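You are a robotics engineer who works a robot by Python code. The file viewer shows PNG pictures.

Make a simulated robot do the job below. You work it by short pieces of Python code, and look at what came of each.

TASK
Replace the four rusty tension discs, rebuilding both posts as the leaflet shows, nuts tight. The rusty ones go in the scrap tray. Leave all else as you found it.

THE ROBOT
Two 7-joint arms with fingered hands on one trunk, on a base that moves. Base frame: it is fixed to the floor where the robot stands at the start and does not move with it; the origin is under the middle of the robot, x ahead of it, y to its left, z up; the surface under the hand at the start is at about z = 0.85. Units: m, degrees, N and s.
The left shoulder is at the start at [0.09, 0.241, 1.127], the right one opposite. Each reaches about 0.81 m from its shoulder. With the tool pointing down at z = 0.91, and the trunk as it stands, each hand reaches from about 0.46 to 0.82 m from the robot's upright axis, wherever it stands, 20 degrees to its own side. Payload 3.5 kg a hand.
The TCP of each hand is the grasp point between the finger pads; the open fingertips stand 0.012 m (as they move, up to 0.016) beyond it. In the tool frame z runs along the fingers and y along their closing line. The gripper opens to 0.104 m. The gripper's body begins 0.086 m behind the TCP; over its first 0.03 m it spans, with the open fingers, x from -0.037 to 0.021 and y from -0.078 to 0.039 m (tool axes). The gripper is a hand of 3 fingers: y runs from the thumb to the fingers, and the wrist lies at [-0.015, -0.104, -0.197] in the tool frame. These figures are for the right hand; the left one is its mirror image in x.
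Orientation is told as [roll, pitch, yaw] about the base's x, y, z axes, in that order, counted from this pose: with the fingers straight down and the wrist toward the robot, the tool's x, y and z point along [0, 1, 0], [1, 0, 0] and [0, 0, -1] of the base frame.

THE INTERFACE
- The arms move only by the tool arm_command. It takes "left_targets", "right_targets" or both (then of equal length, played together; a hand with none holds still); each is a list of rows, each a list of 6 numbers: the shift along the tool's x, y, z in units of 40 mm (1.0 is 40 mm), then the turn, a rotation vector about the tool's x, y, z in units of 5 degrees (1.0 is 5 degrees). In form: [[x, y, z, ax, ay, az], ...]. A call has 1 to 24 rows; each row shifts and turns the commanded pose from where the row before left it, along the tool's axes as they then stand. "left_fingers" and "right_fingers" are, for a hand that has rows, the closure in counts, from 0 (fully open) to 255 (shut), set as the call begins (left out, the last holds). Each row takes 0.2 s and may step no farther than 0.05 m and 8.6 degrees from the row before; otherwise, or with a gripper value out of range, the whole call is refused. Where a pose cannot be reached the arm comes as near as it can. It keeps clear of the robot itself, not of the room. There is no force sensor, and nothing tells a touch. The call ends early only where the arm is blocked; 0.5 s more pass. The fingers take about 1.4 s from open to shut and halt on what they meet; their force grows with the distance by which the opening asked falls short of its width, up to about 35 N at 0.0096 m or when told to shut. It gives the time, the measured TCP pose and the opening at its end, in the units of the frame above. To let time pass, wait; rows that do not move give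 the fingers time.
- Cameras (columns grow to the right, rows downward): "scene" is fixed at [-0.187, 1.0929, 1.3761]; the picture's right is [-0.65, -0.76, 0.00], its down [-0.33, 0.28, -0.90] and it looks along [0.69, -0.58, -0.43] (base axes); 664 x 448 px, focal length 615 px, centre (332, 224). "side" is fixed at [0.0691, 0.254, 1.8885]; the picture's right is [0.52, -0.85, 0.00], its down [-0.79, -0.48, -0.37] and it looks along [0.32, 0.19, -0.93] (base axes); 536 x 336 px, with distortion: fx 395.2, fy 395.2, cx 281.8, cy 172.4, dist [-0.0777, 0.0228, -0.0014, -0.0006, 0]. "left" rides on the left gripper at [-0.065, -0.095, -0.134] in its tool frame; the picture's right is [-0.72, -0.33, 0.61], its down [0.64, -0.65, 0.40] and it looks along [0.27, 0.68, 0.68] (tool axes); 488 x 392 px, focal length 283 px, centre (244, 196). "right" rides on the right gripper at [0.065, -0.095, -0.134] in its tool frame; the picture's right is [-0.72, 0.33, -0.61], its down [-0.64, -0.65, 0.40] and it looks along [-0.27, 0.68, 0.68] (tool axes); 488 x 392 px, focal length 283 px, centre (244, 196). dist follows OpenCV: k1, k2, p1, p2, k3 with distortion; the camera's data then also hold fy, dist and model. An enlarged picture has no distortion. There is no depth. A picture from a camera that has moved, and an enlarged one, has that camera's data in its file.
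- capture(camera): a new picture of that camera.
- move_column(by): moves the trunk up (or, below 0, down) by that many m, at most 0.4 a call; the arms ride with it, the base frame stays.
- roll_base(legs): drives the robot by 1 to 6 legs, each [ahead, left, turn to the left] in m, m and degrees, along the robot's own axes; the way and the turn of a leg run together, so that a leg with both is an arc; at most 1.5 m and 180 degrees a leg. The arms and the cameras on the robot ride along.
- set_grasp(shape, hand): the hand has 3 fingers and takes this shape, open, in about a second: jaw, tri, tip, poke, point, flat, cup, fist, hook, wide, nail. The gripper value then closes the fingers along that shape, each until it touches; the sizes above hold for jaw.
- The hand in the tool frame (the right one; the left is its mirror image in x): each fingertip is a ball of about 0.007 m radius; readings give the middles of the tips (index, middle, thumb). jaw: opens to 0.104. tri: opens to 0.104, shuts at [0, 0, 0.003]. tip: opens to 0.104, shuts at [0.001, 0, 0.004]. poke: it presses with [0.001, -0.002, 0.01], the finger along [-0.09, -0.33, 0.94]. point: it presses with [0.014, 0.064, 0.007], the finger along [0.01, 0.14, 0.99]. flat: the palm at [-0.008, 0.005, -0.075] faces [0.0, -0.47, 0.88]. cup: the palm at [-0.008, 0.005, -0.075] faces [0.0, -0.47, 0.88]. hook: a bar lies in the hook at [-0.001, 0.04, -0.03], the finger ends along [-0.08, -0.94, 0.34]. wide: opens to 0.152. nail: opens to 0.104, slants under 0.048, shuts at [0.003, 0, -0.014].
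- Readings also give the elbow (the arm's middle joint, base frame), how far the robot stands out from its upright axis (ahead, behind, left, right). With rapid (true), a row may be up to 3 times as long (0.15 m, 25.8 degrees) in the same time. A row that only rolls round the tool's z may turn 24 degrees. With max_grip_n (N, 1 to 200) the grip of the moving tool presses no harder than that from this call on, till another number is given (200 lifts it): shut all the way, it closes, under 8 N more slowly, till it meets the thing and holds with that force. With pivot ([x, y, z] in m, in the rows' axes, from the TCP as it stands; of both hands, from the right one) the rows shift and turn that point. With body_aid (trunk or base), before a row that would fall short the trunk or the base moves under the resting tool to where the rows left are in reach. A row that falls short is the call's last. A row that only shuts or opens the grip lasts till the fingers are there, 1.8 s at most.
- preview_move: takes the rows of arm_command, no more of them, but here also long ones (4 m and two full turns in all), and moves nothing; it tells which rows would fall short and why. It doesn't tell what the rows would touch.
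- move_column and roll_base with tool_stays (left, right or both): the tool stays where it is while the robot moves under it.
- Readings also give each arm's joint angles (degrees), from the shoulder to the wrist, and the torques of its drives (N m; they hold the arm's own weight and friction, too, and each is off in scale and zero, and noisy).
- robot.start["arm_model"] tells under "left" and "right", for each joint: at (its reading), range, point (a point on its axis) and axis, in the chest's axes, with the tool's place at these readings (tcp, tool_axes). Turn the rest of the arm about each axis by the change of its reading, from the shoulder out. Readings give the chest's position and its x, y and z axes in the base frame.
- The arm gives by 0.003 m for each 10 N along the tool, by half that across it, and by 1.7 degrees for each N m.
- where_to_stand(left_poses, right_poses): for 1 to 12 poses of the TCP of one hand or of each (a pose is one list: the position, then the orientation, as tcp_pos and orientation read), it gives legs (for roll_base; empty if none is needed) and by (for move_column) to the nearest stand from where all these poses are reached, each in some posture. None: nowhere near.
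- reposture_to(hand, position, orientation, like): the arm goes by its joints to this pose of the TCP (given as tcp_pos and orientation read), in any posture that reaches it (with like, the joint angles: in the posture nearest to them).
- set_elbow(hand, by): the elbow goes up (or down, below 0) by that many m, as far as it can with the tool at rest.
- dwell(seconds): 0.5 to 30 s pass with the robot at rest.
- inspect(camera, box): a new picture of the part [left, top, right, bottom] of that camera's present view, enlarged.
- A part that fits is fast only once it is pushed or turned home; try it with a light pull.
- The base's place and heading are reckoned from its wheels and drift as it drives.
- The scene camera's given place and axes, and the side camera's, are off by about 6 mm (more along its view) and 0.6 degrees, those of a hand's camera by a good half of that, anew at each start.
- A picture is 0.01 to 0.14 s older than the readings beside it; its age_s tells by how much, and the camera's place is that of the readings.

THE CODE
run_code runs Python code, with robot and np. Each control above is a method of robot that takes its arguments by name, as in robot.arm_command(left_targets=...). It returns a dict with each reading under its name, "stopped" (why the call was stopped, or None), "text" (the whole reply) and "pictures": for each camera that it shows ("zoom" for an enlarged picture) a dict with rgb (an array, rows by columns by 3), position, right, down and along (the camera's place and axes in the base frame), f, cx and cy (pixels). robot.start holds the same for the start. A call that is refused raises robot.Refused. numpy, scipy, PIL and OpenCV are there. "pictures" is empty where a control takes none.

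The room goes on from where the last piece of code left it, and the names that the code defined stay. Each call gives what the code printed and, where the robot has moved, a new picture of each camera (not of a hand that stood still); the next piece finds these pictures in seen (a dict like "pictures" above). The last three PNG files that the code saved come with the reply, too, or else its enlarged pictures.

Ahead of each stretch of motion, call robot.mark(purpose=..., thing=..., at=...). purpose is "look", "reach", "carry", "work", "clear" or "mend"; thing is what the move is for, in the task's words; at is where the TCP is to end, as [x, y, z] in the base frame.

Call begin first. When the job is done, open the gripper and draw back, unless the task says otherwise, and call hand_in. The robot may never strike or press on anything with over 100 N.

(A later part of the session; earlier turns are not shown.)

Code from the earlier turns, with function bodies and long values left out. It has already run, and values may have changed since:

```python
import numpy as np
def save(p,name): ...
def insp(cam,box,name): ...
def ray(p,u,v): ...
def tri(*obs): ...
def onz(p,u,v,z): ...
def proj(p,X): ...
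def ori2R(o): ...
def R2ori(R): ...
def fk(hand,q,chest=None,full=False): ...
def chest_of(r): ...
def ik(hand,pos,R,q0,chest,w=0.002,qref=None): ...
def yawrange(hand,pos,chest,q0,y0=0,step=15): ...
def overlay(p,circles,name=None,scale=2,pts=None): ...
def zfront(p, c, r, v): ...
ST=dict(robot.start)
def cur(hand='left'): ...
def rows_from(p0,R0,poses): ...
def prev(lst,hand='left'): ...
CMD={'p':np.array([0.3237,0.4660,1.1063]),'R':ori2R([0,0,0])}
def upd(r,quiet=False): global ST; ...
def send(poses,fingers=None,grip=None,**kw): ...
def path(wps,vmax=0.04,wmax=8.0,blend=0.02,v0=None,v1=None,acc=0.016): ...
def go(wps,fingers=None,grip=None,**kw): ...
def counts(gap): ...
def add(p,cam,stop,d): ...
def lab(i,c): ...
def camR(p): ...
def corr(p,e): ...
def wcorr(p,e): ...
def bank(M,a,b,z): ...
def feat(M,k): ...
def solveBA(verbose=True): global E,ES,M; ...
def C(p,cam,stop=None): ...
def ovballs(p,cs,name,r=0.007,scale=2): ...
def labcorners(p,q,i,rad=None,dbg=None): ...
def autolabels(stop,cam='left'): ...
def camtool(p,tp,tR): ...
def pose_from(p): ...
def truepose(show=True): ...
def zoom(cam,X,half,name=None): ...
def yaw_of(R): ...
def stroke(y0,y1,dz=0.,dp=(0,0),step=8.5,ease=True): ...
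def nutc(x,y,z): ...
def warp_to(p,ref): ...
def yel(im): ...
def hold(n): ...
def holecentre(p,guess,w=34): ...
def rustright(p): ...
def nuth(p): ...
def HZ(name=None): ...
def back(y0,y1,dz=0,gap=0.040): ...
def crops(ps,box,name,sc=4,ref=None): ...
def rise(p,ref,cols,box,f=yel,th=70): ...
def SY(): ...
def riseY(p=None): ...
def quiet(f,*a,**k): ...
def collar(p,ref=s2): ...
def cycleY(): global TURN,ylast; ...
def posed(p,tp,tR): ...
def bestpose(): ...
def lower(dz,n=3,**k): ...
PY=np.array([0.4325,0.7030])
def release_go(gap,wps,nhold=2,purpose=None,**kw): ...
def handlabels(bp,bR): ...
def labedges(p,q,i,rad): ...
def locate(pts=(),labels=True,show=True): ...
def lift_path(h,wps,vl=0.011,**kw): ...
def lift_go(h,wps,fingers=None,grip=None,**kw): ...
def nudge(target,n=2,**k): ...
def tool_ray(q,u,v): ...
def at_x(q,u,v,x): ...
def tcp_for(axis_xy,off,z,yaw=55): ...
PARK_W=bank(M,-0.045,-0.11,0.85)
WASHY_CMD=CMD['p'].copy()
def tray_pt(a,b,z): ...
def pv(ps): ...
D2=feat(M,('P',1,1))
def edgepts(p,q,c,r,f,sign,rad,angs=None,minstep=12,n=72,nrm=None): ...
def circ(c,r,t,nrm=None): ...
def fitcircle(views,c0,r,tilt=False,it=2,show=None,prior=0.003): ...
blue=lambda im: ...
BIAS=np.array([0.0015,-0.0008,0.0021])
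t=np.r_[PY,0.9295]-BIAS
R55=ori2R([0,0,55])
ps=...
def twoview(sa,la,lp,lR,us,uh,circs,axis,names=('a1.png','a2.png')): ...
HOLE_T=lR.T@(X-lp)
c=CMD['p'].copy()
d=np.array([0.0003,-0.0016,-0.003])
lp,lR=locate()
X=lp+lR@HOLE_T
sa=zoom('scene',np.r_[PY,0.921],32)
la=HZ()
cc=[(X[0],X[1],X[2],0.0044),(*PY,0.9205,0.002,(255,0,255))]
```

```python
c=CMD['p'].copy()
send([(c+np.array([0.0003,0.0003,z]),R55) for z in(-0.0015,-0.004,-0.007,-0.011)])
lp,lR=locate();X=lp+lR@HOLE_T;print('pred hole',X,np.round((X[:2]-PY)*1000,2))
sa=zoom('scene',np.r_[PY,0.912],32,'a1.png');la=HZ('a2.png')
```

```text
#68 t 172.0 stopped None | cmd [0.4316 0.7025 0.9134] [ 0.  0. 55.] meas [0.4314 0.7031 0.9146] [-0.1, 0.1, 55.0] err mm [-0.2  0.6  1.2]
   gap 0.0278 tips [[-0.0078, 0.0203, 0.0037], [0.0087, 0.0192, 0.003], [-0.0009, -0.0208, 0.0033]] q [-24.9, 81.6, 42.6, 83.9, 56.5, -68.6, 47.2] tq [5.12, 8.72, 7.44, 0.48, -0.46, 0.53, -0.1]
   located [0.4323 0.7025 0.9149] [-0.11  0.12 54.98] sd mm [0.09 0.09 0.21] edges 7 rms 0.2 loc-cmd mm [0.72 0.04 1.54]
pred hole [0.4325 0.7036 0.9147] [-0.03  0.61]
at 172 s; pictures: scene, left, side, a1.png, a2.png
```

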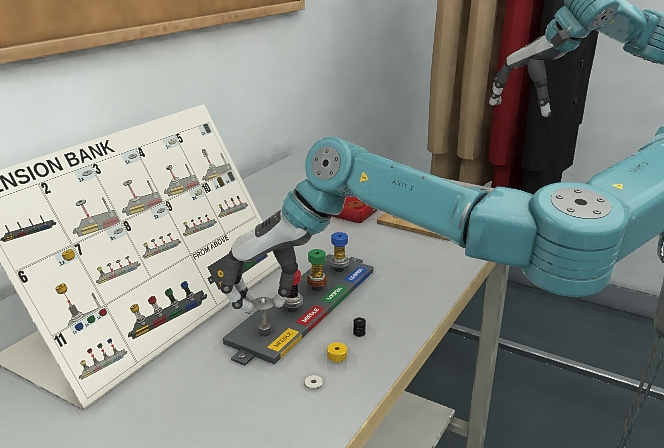

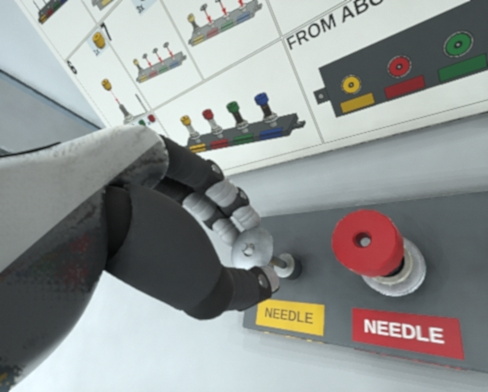

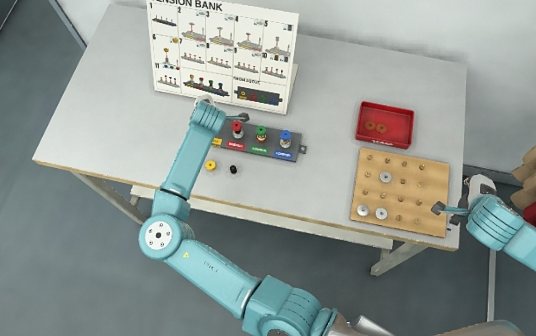

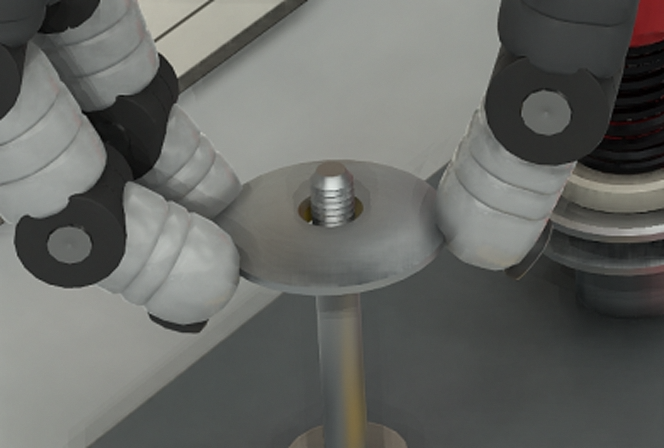

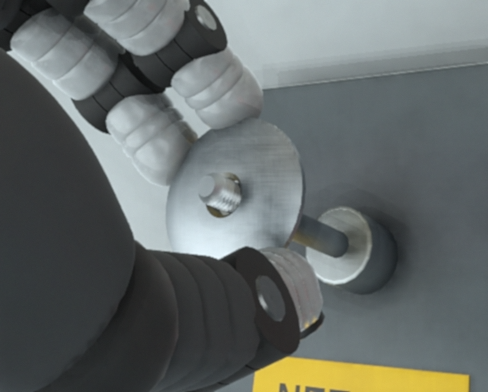

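```python
c=CMD['p'].copy()
send([(c+np.array([-0.0003*u,-0.0003*u,-0.0365*u]),R55) for u in(0.12,0.35,0.6,0.8,0.93,1)])
lp,lR=locate();sa=zoom('scene',np.r_[PY,0.885],40,'a3.png')
assert lp[2]<0.8803
robot.mark(purpose='clear',thing='new dome-up disc',at=[float(v) for v in lp])
send(hold(1),fingers=counts(0.040))
robot.mark(purpose='reach',thing='new dome-down disc',at=[float(D2[0]),float(D2[1]),0.875])
c=CMD['p'].copy();R18=ori2R([0,0,18]);t2=np.array([0.5602,0.2112,0.8765])-np.array([0.0012,0.0004,0.0014])
ps=lift_path(0.045,[(c+[0,0,0.10],55,0.035),([0.53,0.33,0.975],22,0.06),(t2+[0,0,0.065],18,0.04),(t2+[0,0,0.008],18)],vmax=0.048,vl=0.018,v1=0.008)+[(t2+[0,0,z],R18) for z in(0.003,0)]
print(len(ps),pv(ps))
```

```text
#69 t 173.7 stopped None | cmd [0.4313 0.7022 0.8769] [ 0.  0. 55.] meas [0.4311 0.7006 0.8784] [-0.1, 0.1, 55.0] err mm [-0.2 -1.6  1.5]
   gap 0.0278 tips [[-0.0078, 0.0203, 0.0037], [0.0093, 0.0201, 0.0044], [0.0004, -0.0207, 0.0035]] q [-26.1, 81.4, 36.9, 83.5, 55.7, -62.6, 50.8] tq [4.74, 8.83, 7.4, 0.66, -0.35, 0.44, -0.12]
   located [0.432  0.7013 0.8782] [-0.13  0.1  54.99] sd mm [0.06 0.06 0.17] edges 6 rms 0.24 loc-cmd mm [ 0.74 -0.9   1.29]
#70 t 175.0 stopped None | cmd [0.4313 0.7022 0.8769] [ 0.  0. 55.] meas [0.431  0.7006 0.8786] [-0.1, 0.1, 55.0] err mm [-0.3 -1.6  1.7]
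   gap 0.0387 tips [[-0.0092, 0.0266, 0.0046], [0.009, 0.0261, 0.0038], [0.0, -0.0269, 0.0034]] q [-26.1, 81.4, 36.9, 83.6, 55.7, -62.6, 50.8] tq [5.72, 8.45, 7.65, 0.58, -0.44, 0.4, -0.09]
22 every row is in reach
at 175 s; pictures: scene, left, side, a3.png
```

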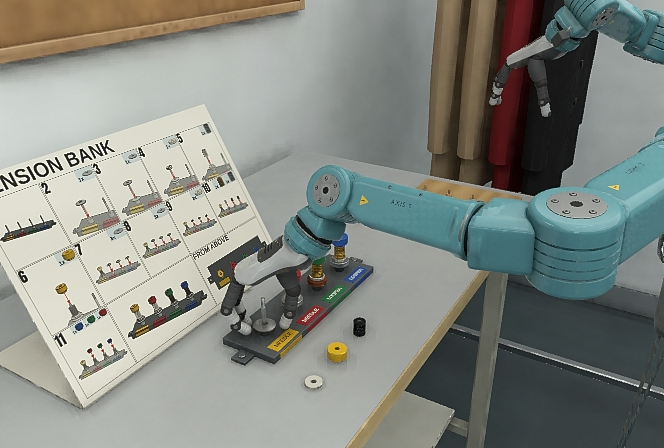

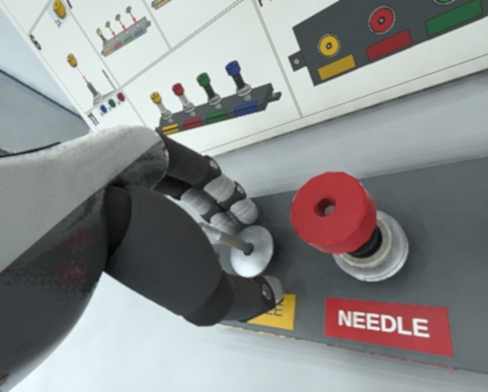

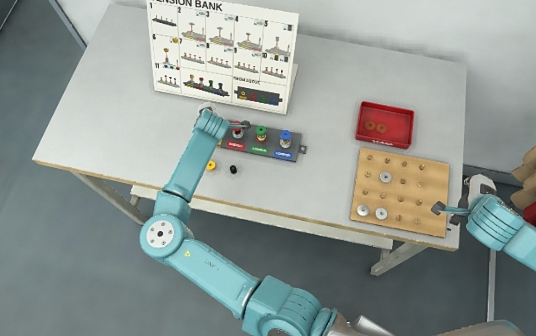

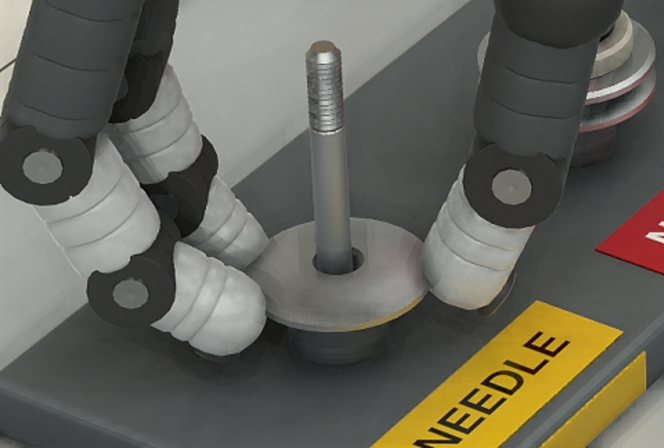

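```python
send(ps);print(ST['left_elbow'])
bp,bR=bestpose();print(bp,R2ori(bR))
la=HZ();sb=zoom('scene',np.r_[D2[:2],0.874],35)
cD,_=fitcircle([dict(p=la,q=posed(la,bp,bR),f=blue,sign=1,rad=12)],np.r_[0.5602,0.2112,0.8715],0.016,show=['a2.png'],prior=0.0008)
print('in tool',bR.T@(cD-bp))
ovballs(C(sb,'scene'),bp+(bR@np.array(ST['left_fingertips']).T).T,'a1.png')
```

```text
#71 t 179.8 stopped None | cmd [0.559  0.2108 0.8751] [ 0.  0. 18.] meas [0.5607 0.21   0.8775] [0.2, -0.1, 18.0] err mm [ 1.7 -0.8  2.4]
   gap 0.0392 tips [[-0.009, 0.0268, 0.0036], [0.0086, 0.0271, 0.0035], [0.0004, -0.0283, 0.0033]] q [-54.5, 143.8, 49.1, 112.0, 57.5, -62.8, 105.3] tq [14.27, -0.19, 6.38, -1.63, -0.62, -0.16, -0.08]
[0.3322, 0.4012, 1.2136]
[0.5609 0.2094 0.8768] [ 0.2217 -0.0671 17.969 ]
   circle [0.5595 0.2108 0.8722] tilt deg [ 0. -0.] pts [58] med res 0.14
in tool [ 0.0018 -0.0009  0.0046]
at 180 s; pictures: scene, left, side, a2.png, a1.png
```

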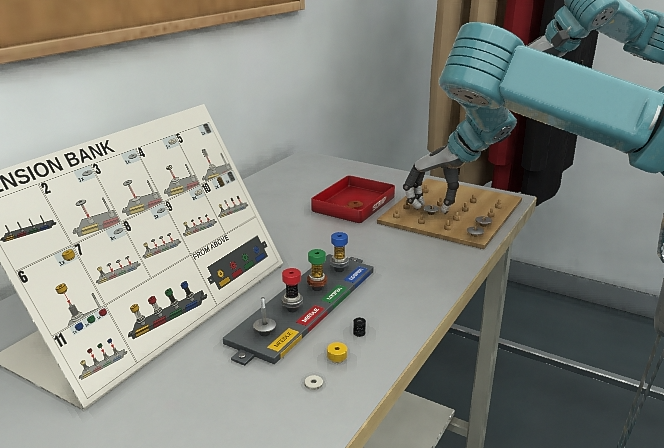

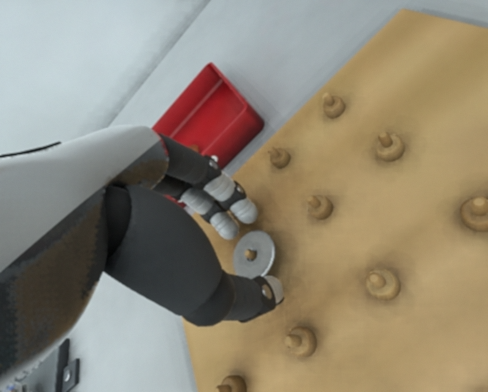

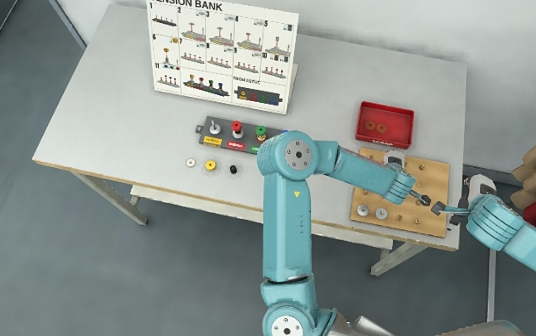

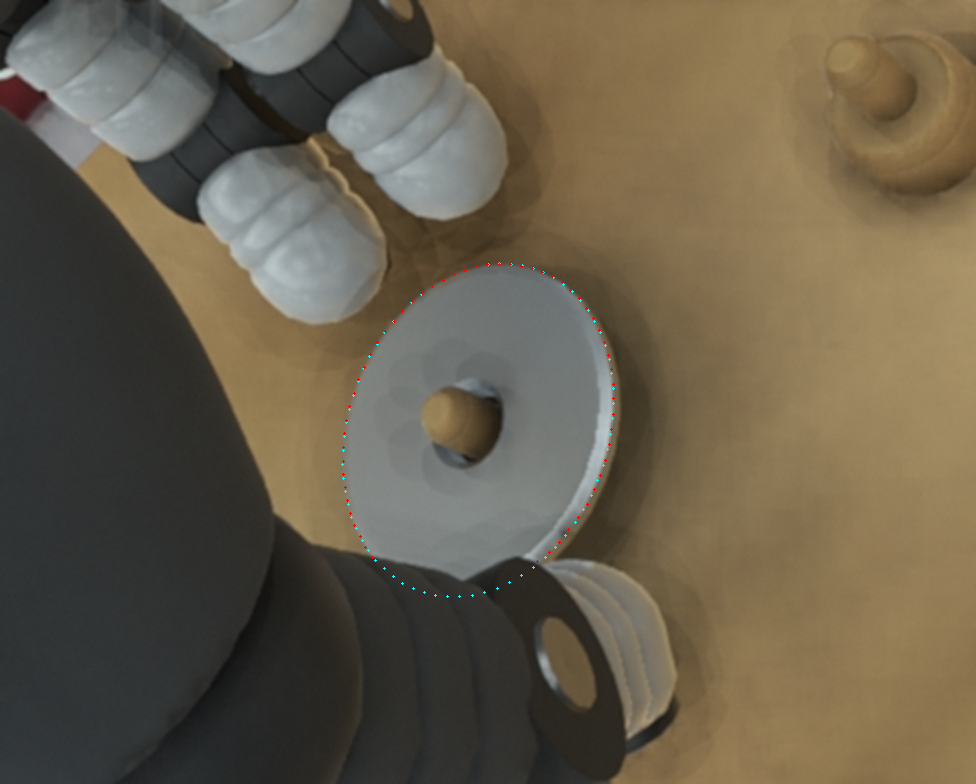

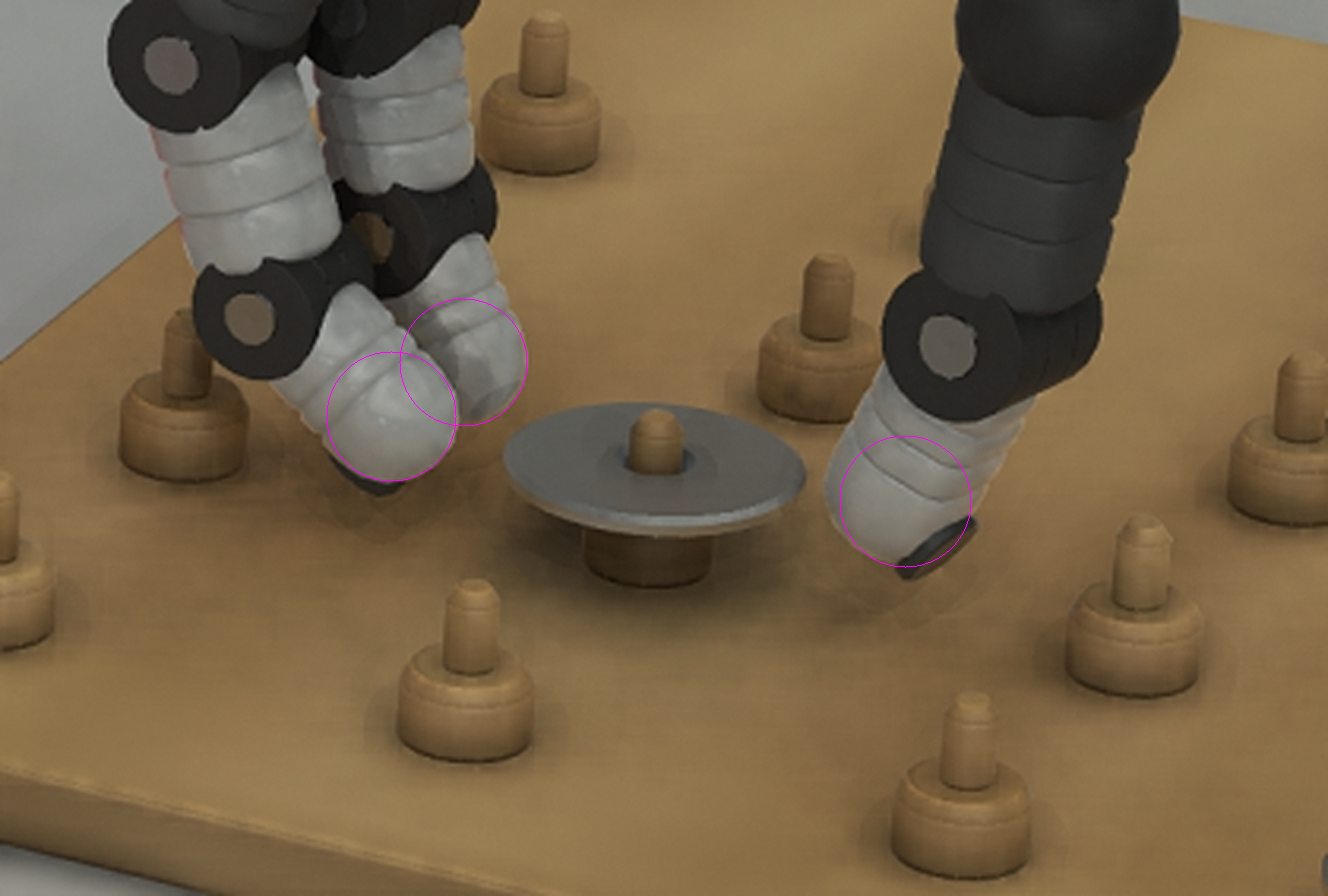

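```python
p=CMD['p']+[-0.0008,0.0012,-0.0020]
send([(p,CMD['R'])]*2)
la=HZ();sb=zoom('scene',np.r_[D2[:2],0.874],35);bp,bR=bestpose()
cD,_=fitcircle([dict(p=la,q=posed(la,bp,bR),f=blue,sign=1,rad=12)],np.r_[0.5602,0.2112,0.8715],0.016,show=['a2.png'],prior=0.0008)
print('in tool',bR.T@(cD-bp))
ovballs(C(sb,'scene'),[],'a1.png')
```

```text
#72 t 180.3 stopped None | cmd [0.5582 0.212  0.8731] [ 0.  0. 18.] meas [0.5607 0.2119 0.8764] [0.2, -0.1, 18.0] err mm [ 2.5 -0.1  3.3]
   gap 0.0392 tips [[-0.009, 0.0268, 0.0036], [0.0086, 0.0271, 0.0035], [0.0004, -0.0283, 0.0033]] q [-54.7, 143.5, 48.9, 112.1, 57.1, -62.7, 105.4] tq [12.98, 0.05, 6.11, -2.38, -0.62, -0.05, -0.1]
   circle [0.5592 0.2107 0.8725] tilt deg [-0. -0.] pts [71] med res 0.17
in tool [-0.0001 -0.001   0.0027]
at 180 s; pictures: scene, side, a2.png, a1.png
```

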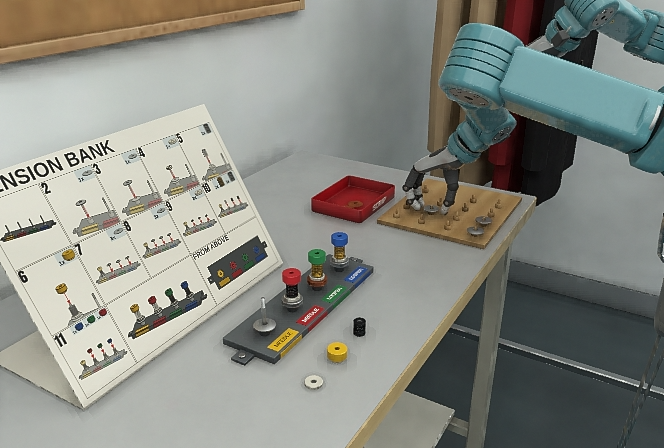

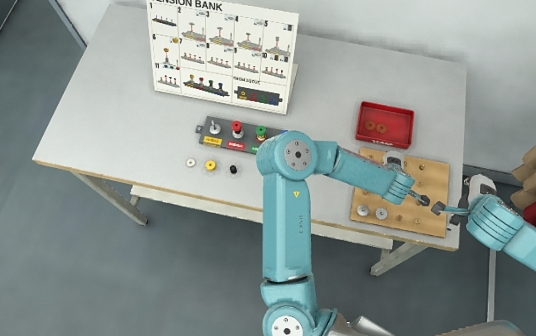

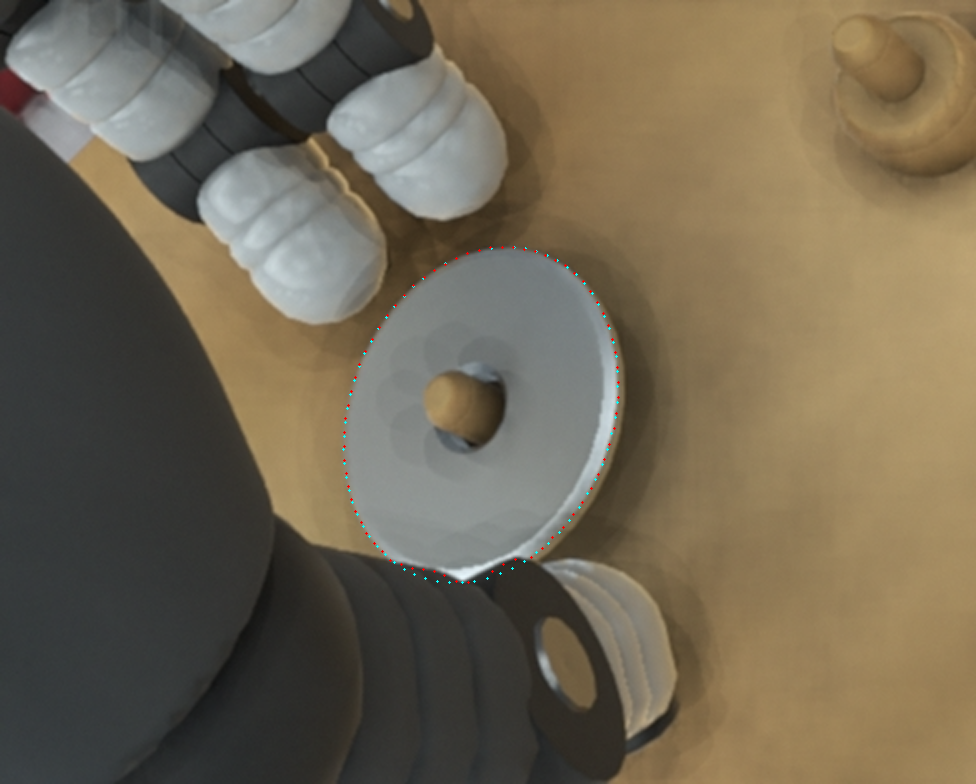

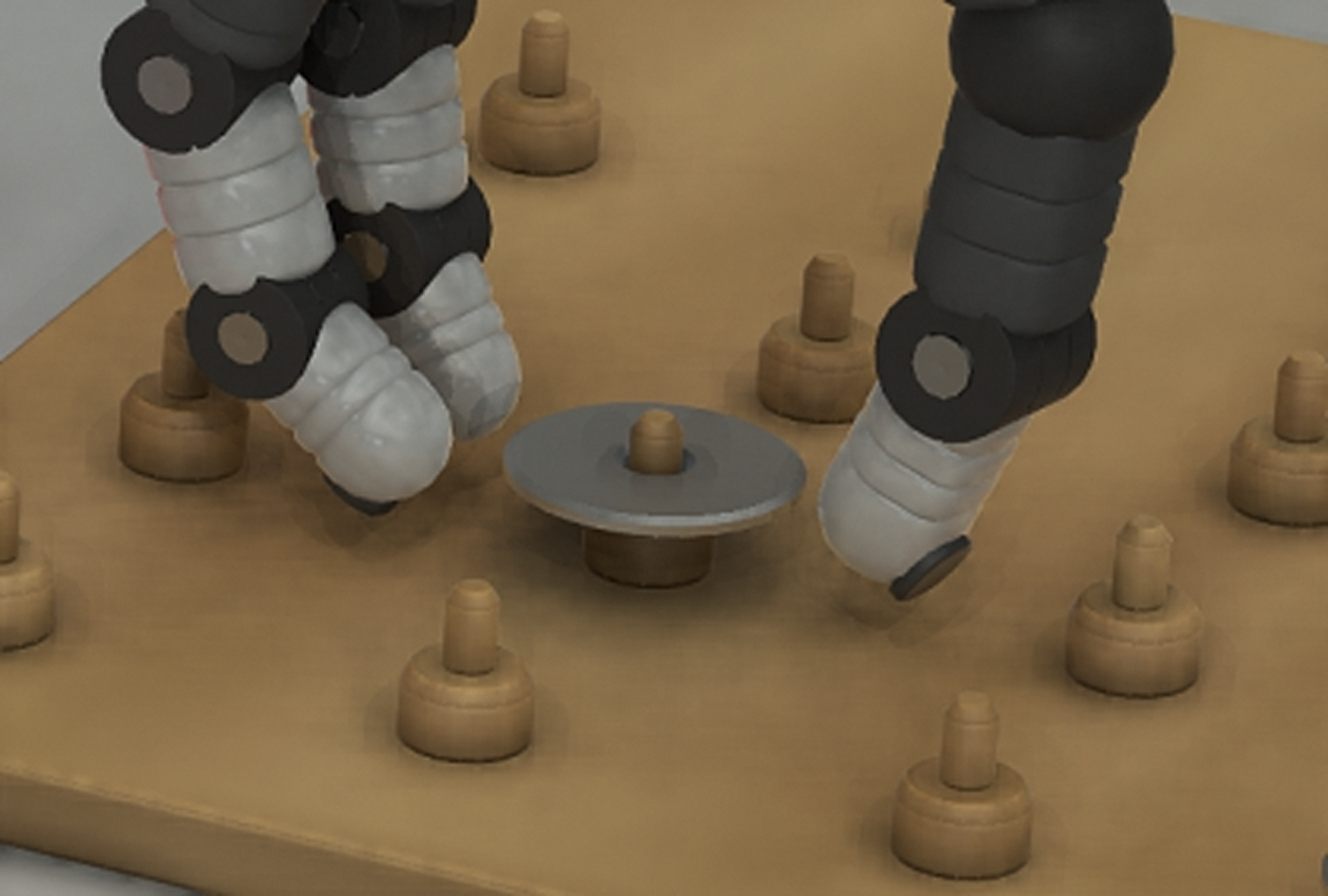

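```python
p=CMD['p']+[0,0,-0.0004]
send([(p,CMD['R'])]*4,fingers=counts(0.025),grip=6)
la=HZ('a2.png');sb=zoom('scene',np.r_[D2[:2],0.874],35,'a1.png')
```

```text
#73 t 181.7 stopped None | cmd [0.5582 0.212  0.8727] [ 0.  0. 18.] meas [0.5596 0.2112 0.8746] [0.2, -0.1, 18.0] err mm [ 1.4 -0.8  1.9]
   gap 0.0285 tips [[-0.0089, 0.0202, 0.0029], [0.0093, 0.0189, 0.0022], [0.0, -0.0214, 0.002]] q [-54.8, 143.6, 48.9, 112.1, 57.0, -62.6, 105.5] tq [13.29, 0.18, 6.64, -2.06, -0.59, -0.09, -0.07]
at 182 s; pictures: scene, left, side, a2.png, a1.png
```

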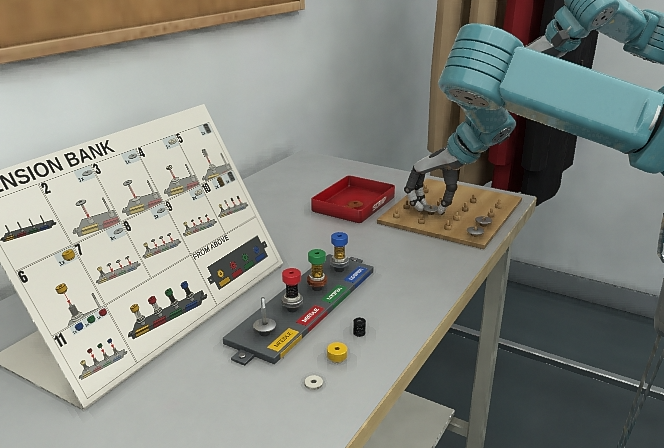

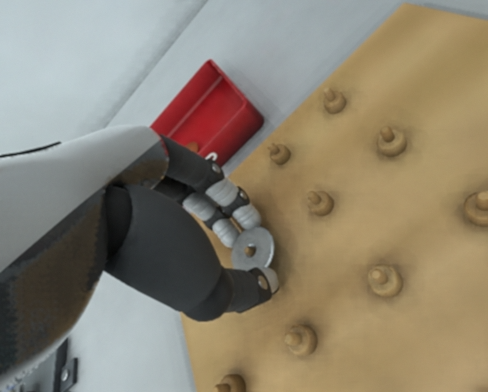

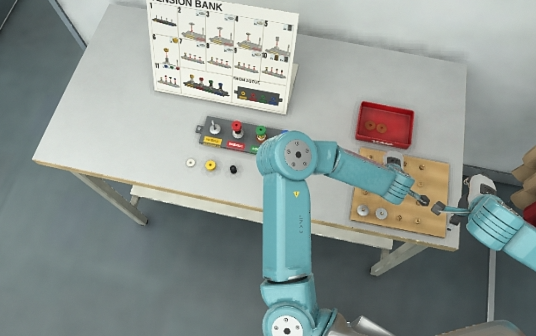

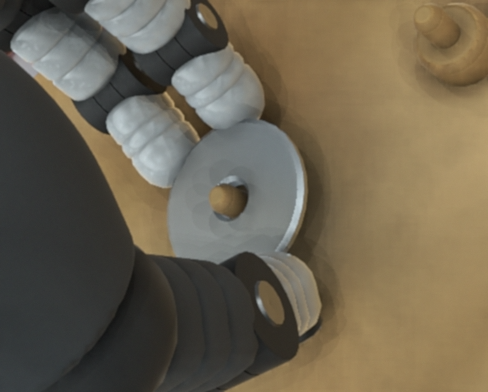

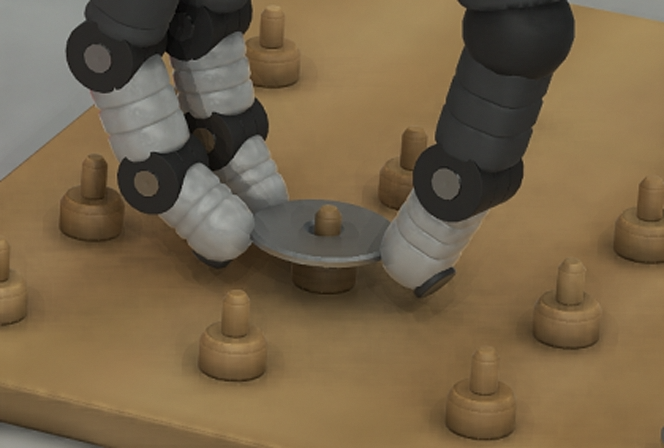

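```python
robot.mark(purpose='carry',thing='new dome-down disc',at=[0.4325,0.703,0.885])
c=CMD['p'].copy();t=np.array([0.4317,0.7027,0.9278])
ps=lift_path(0.018,[(c+[0,0.02,0.105],22,0.06),(t+[0,0,0.045],55,0.035),(t+[0,0,0.006],55)],vmax=0.045,vl=0.008,v1=0.006)+[(t+[0,0,z],R55) for z in(0.002,0)]
print(len(ps),pv(ps));send(ps)
lp,lR=locate()
sa=zoom('scene',np.r_[PY,0.921],32,'a1.png');la=HZ('a2.png')
```

```text
21 every row is in reach
#74 t 186.4 stopped None | cmd [0.4317 0.7027 0.9278] [ 0.  0. 55.] meas [0.4319 0.701  0.9307] [0.0, 0.1, 55.1] err mm [ 0.2 -1.7  2.9]
   gap 0.0272 tips [[-0.0091, 0.0203, 0.0041], [0.0091, 0.0197, 0.0038], [-0.0014, -0.0212, 0.0033]] q [-18.8, 81.3, 39.6, 84.1, 55.6, -71.7, 45.9] tq [5.1, 10.23, 7.49, 1.47, -0.36, 0.47, -0.03]
   located [0.4325 0.7008 0.9305] [-0.01  0.17 55.06] sd mm [0.11 0.1  0.17] edges 8 rms 0.3 loc-cmd mm [ 0.79 -1.85  2.67]
at 186 s; pictures: scene, left, side, a1.png, a2.png
```

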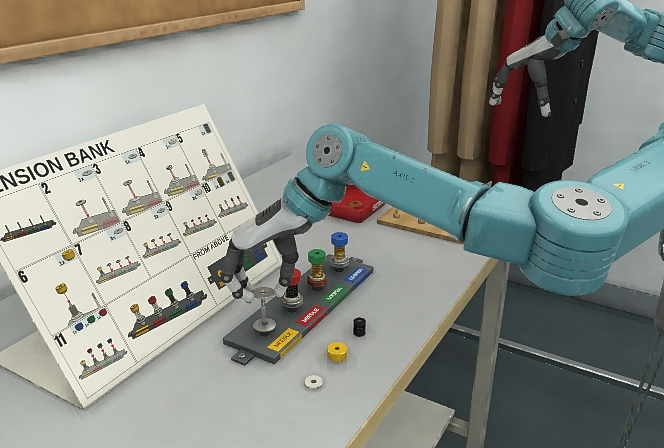

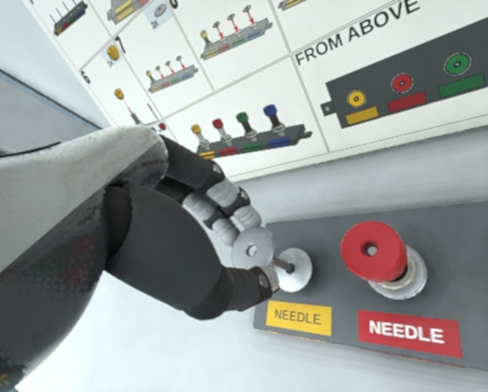

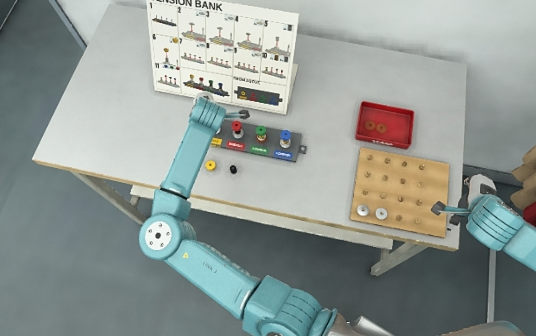

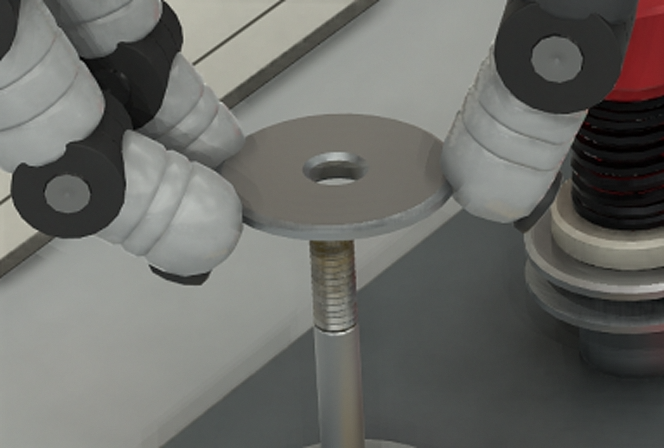

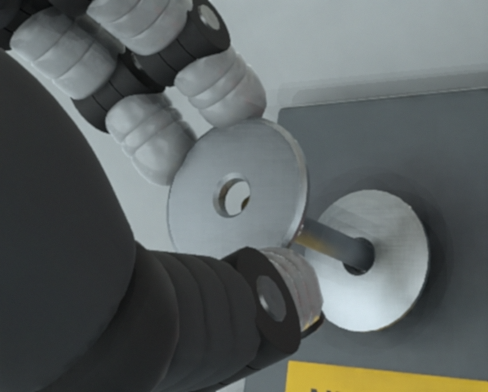

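```python
X=twoview(sa,la,lp,lR,(335,168.5),(232.5,195.5),[(0,0.0044),(-0.0006,0.016)],PY);HOLE_T=lR.T@(X-lp)
```

```text
centre [0.4332 0.7014 0.9284] miss mm 0.12 tool [-0.26  0.83  2.04] off axis mm [ 0.68 -1.62]
at 186 s; pictures: a1.png, a2.png
```

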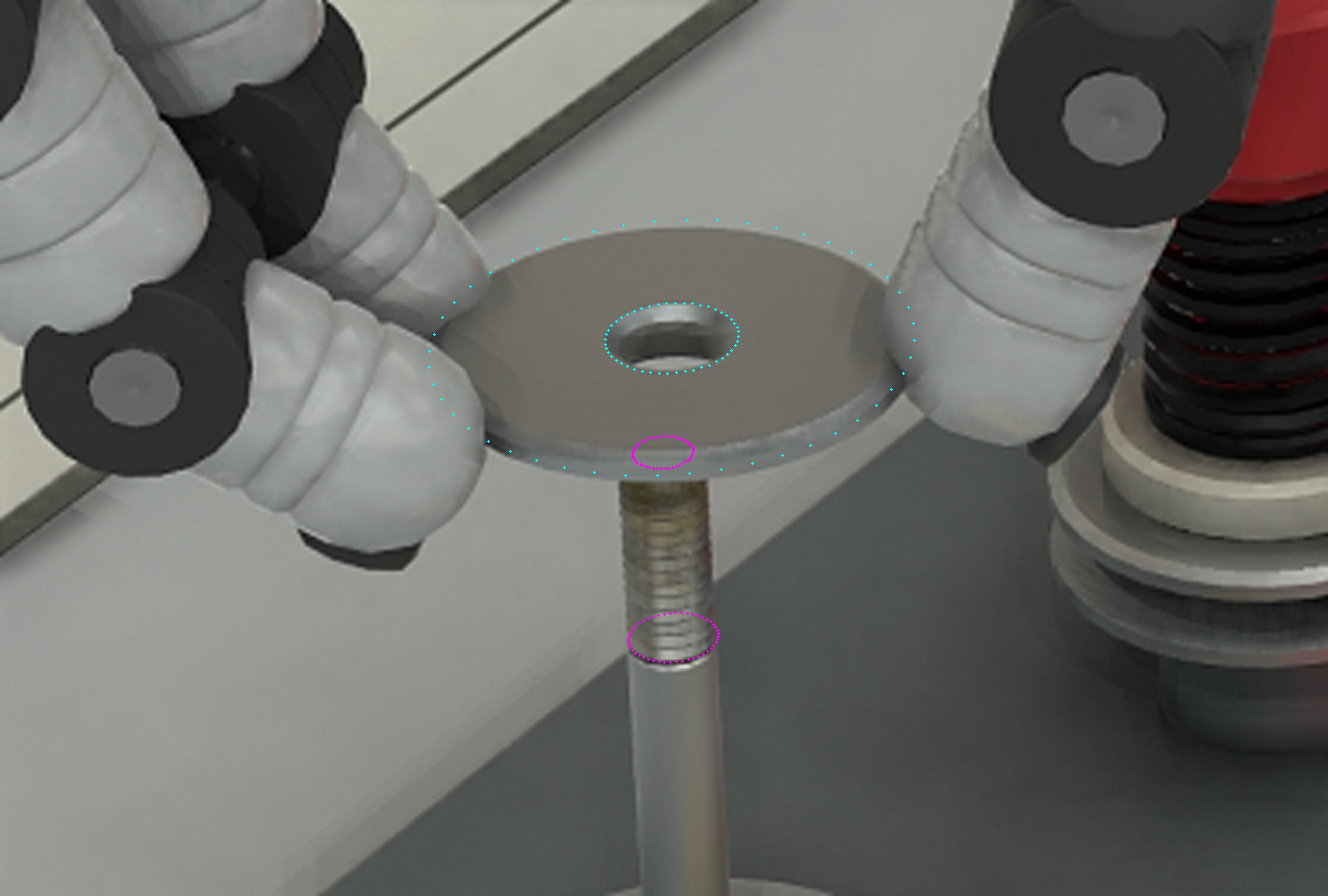

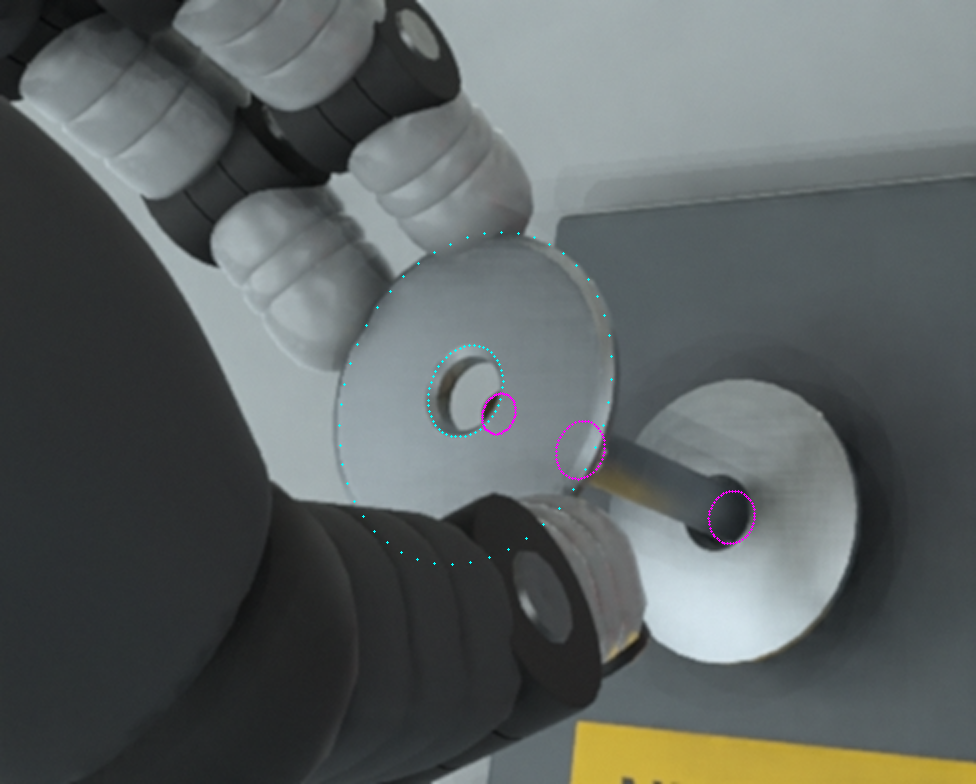

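```python
def holeoff(axis):
    lp,lR=locate();X=lp+lR@HOLE_T;o=X[:2]-axis;print('   hole',X,'off mm',np.round(o*1000,2));return lp,lR,X,o
c=CMD['p'].copy();d=np.array([-0.0006,0.0009,-0.002])
send([(c+d*u,R55) for u in(0.65,1)])
lp,lR,X,o=holeoff(PY)
if np.linalg.norm(o)<0.0012:
    c=CMD['p'].copy()
    send([(c+np.r_[-0.7*o,z],R55) for z in(-0.0015,-0.004,-0.007,-0.011)])
    lp,lR,X,o=holeoff(PY)
sa=zoom('scene',np.r_[PY,0.912],32,'a1.png');la=HZ('a2.png')
```

```text
#75 t 187.2 stopped None | cmd [0.4311 0.7036 0.9258] [ 0.  0. 55.] meas [0.4305 0.7029 0.9282] [0.0, 0.2, 55.1] err mm [-0.6 -0.7  2.4]
   gap 0.0272 tips [[-0.0091, 0.0203, 0.0041], [0.0091, 0.0197, 0.0038], [-0.0014, -0.0212, 0.0033]] q [-18.8, 81.1, 39.3, 83.9, 55.6, -71.3, 45.8] tq [5.8, 9.56, 8.06, 1.75, -0.5, 0.44, -0.1]
   located [0.432  0.7022 0.9278] [ 0.    0.28 55.05] sd mm [0.11 0.1  0.17] edges 8 rms 0.27 loc-cmd mm [ 0.91 -1.38  2.01]
   hole [0.4327 0.7027 0.9258] off mm [ 0.19 -0.26]
#76 t 188.5 stopped None | cmd [0.431  0.7038 0.9148] [ 0.  0. 55.] meas [0.4319 0.7031 0.919 ] [0.0, 0.2, 55.1] err mm [ 0.9 -0.7  4.2]
   gap 0.0272 tips [[-0.0091, 0.0203, 0.0041], [0.0091, 0.0197, 0.0038], [-0.0014, -0.0212, 0.0033]] q [-19.1, 80.9, 37.9, 83.7, 55.4, -69.6, 46.6] tq [5.08, 9.36, 8.03, 1.69, -0.46, 0.37, -0.04]
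   located [0.4323 0.7025 0.9179] [-0.02  0.22 55.04] sd mm [0.09 0.1  0.21] edges 7 rms 0.24 loc-cmd mm [ 1.29 -1.31  3.05]
   hole [0.4329 0.703  0.9158] off mm [ 0.44 -0.  ]
at 189 s; pictures: scene, left, side, a1.png, a2.png
```

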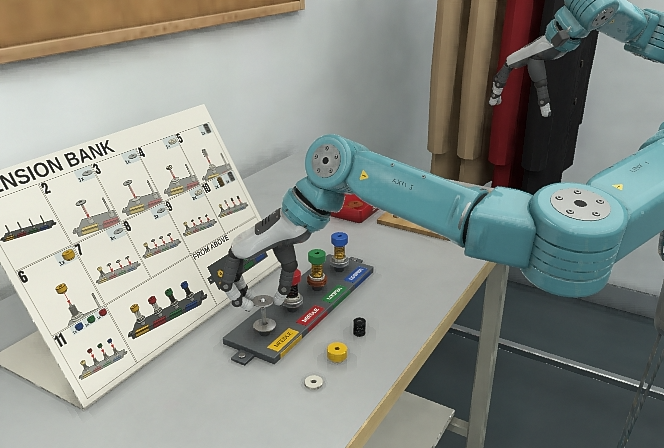

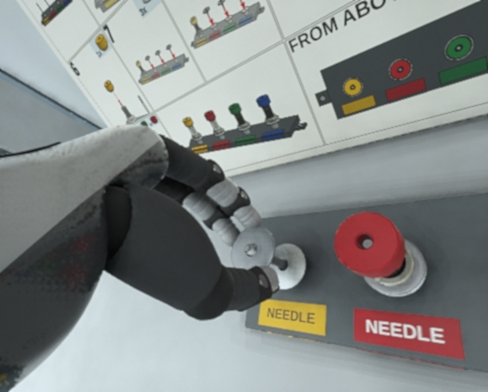

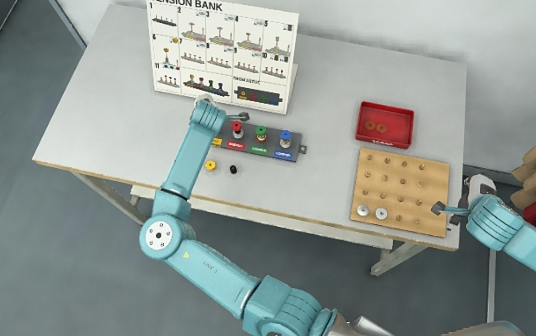

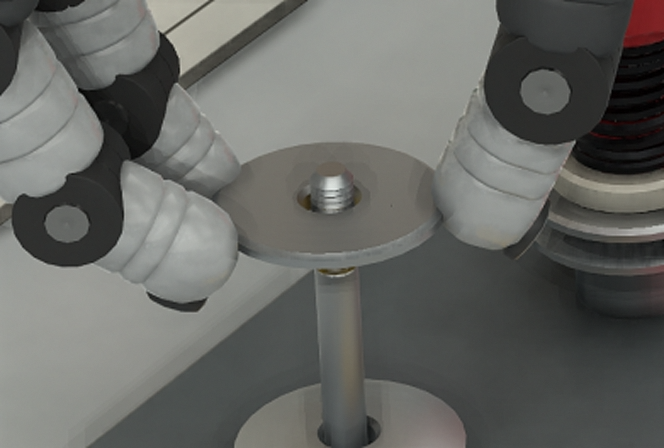

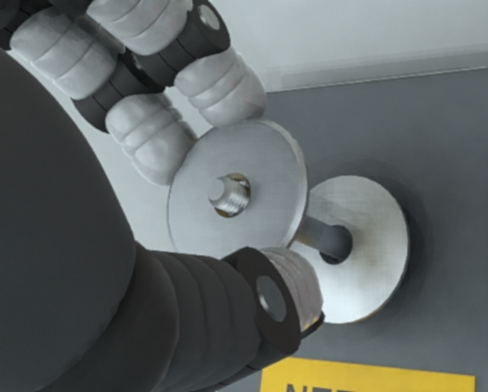

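```python
c=CMD['p'].copy();dz=0.8824-c[2]
send([(c+np.array([-0.0003*u,0,dz*u]),R55) for u in(0.12,0.35,0.6,0.8,0.93,1)])
lp,lR,X,o=holeoff(PY);sa=zoom('scene',np.r_[PY,0.885],40,'a3.png')
assert X[2]<0.8840
robot.mark(purpose='clear',thing='new dome-down disc',at=[float(v) for v in lp])
send(hold(1),fingers=counts(0.040))
robot.mark(purpose='reach',thing='washer of the yellow post',at=[0.3119,0.7105,0.8455])
c=CMD['p'].copy()
lift_go(0.04,[(c+[0,0,0.062],55,0.02),([0.325,0.711,0.94],55,0.04),(WASHY_CMD+[0,0,0.05],55)],vmax=0.04,vl=0.016)
upd(robot.set_grasp(shape='nail',hand='left'))
sw=zoom('scene',[0.3137,0.7086,0.855],30,'a1.png');sp=zoom('scene',np.r_[PY,0.885],30,'a2.png')
```

```text
#77 t 190.0 stopped None | cmd [0.4307 0.7038 0.8824] [ 0.  0. 55.] meas [0.4301 0.7035 0.8868] [0.0, 0.2, 55.1] err mm [-0.6 -0.3  4.4]
   gap 0.0277 tips [[-0.0074, 0.0204, 0.0042], [0.0087, 0.0189, 0.0042], [-0.0018, -0.0209, 0.002]] q [-19.9, 80.7, 32.9, 82.9, 54.9, -64.3, 49.2] tq [5.14, 9.13, 7.57, 0.87, -0.59, 0.47, -0.03]
   located [0.432  0.7032 0.886 ] [-0.01  0.22 55.08] sd mm [0.06 0.07 0.18] edges 7 rms 0.25 loc-cmd mm [ 1.3  -0.56  3.6 ]
   hole [0.4327 0.7037 0.884 ] off mm [0.15 0.75]
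#78 t 191.5 stopped None | cmd [0.4307 0.7038 0.8824] [ 0.  0. 55.] meas [0.4301 0.7036 0.8868] [0.0, 0.2, 55.1] err mm [-0.6 -0.2  4.4]
   gap 0.0391 tips [[-0.0077, 0.0275, 0.0043], [0.009, 0.0271, 0.0036], [-0.0003, -0.0283, 0.0023]] q [-19.9, 80.7, 32.9, 82.9, 54.9, -64.3, 49.2] tq [5.43, 9.85, 7.4, 0.95, -0.41, 0.46, -0.05]
rows 11
#79 t 194.1 stopped None | cmd [0.311  0.711  0.8939] [ 0.  0. 55.] meas [0.3126 0.7113 0.8975] [0.0, 0.1, 55.1] err mm [1.6 0.3 3.6]
   gap 0.0395 tips [[-0.0077, 0.0275, 0.0043], [0.009, 0.0271, 0.0036], [-0.0003, -0.0283, 0.0023]] q [-24.9, 55.4, 63.4, 98.6, 45.9, -80.9, 28.5] tq [1.29, 8.14, 6.47, 3.29, -0.28, 0.64, -0.06]
#80 t 195.0 stopped None | cmd [0.311  0.711  0.8939] [ 0.  0. 55.] meas [0.3129 0.7113 0.8976] [0.0, 0.2, 55.1] err mm [1.9 0.3 3.7]
   gap 0.091 tips [[-0.0013, 0.0585, 0.0026], [0.0088, -0.0041, -0.0447], [0.0001, -0.0583, 0.002]] q [-24.8, 55.5, 63.3, 98.6, 45.9, -80.9, 28.6] tq [0.91, 8.79, 6.73, 3.71, -0.25, 0.56, -0.07]
at 195 s; pictures: scene, left, side, a3.png, a1.png, a2.png
```

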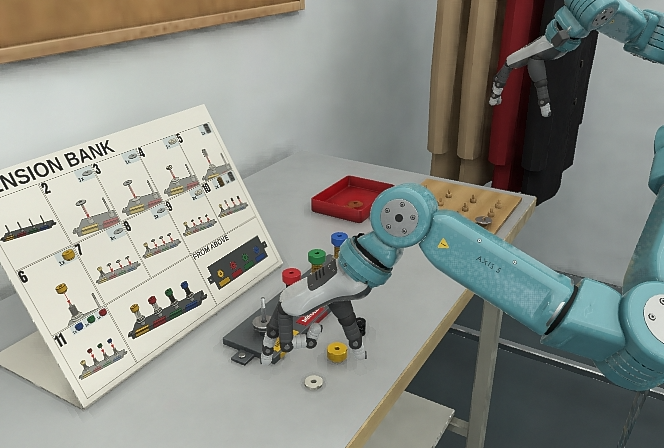

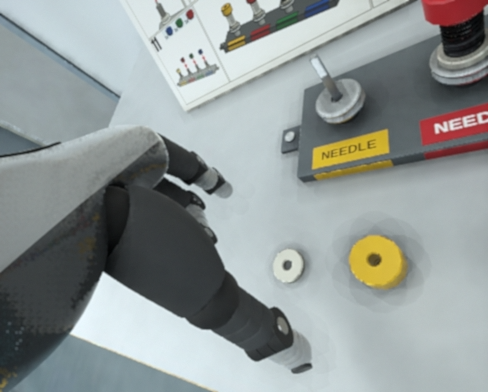

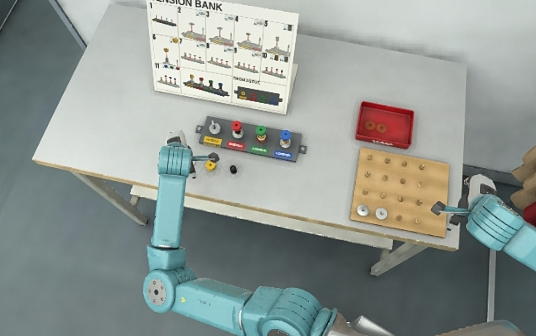

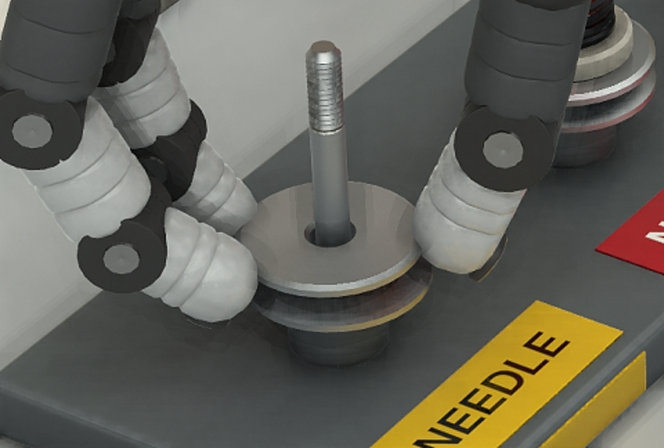

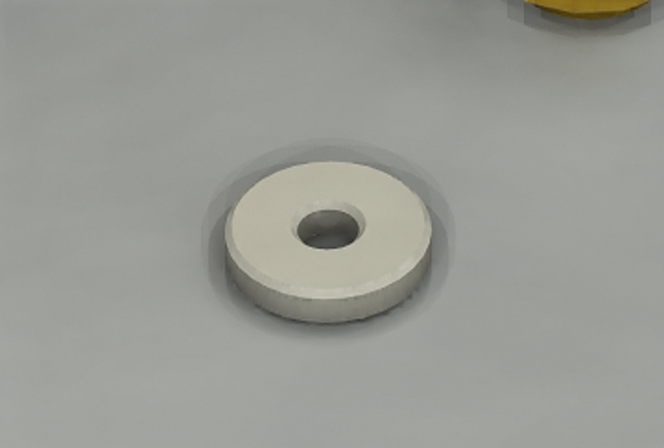

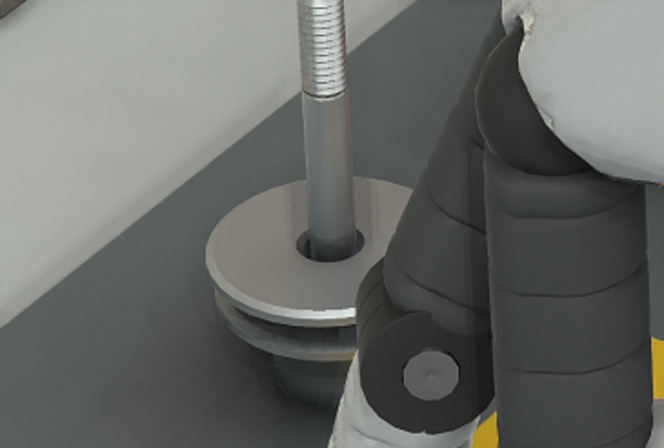

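```python
lp,lR=locate();lw=zoom('left',[0.3137,0.7086,0.855],30);cw=holecentre(lw,(244,196),40);print(cw)
Wc=onz(C(sw,'scene'),328.3,225,0.8548);print(Wc,onz(posed(lw,lp,lR),*cw,0.8535))
overlay(posed(lw,lp,lR),[(*Wc,0.0113),(*Wc,0.0044)],'a3.png')
tg=tcp_for(Wc[:2],(-0.0024,-0.0002),0.8450);t=tg-np.array([0.0009,-0.0004,0.0020]);print(tg,t)
c=CMD['p'].copy()
send([(c+np.r_[(t-c)[:2]*min(1,2*u),(t-c)[2]*u],R55) for u in(0.05,0.15,0.3,0.48,0.66,0.81,0.92,0.98,1)],fingers=counts(0.034))
lp,lR=locate();print('washer in tool',lR.T@(Wc-lp))
sa=zoom('scene',np.r_[PARK_W[:2],0.858],40,'a1.png');la=HZ('a2.png')
```

```text
located [0.3123 0.7107 0.8959] [ 0.06  0.21 55.07] sd mm [0.16 0.15 0.26] edges 7 rms 0.25 loc-cmd mm [ 1.3  -0.33  1.96]
[239.5014 202.6376]
[0.3136 0.709  0.8548] [0.3127 0.7098 0.8535]
[0.3118 0.7105 0.845 ] [0.3109 0.7109 0.843 ]
#81 t 200.3 stopped None | cmd [0.3109 0.7109 0.843 ] [ 0.  0. 55.] meas [0.3112 0.7089 0.8441] [0.0, 0.2, 55.1] err mm [ 0.3 -2.   1.1]
   gap 0.034 tips [[-0.0019, 0.0244, -0.0136], [0.0085, -0.004, -0.0469], [-0.001, -0.0248, -0.0154]] q [-23.7, 51.8, 56.6, 96.8, 42.6, -73.8, 29.2] tq [1.83, 8.01, 6.32, 3.77, -0.34, 0.6, -0.04]
   located [0.3128 0.7097 0.8442] [ 0.06  0.25 55.09] sd mm [0.16 0.15 0.21] edges 7 rms 0.4 loc-cmd mm [ 1.94 -1.21  1.18]
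washer in tool [-0.0011 -0.0002 -0.0106]
at 200 s; pictures: scene, left, side, a3.png, a1.png, a2.png
```

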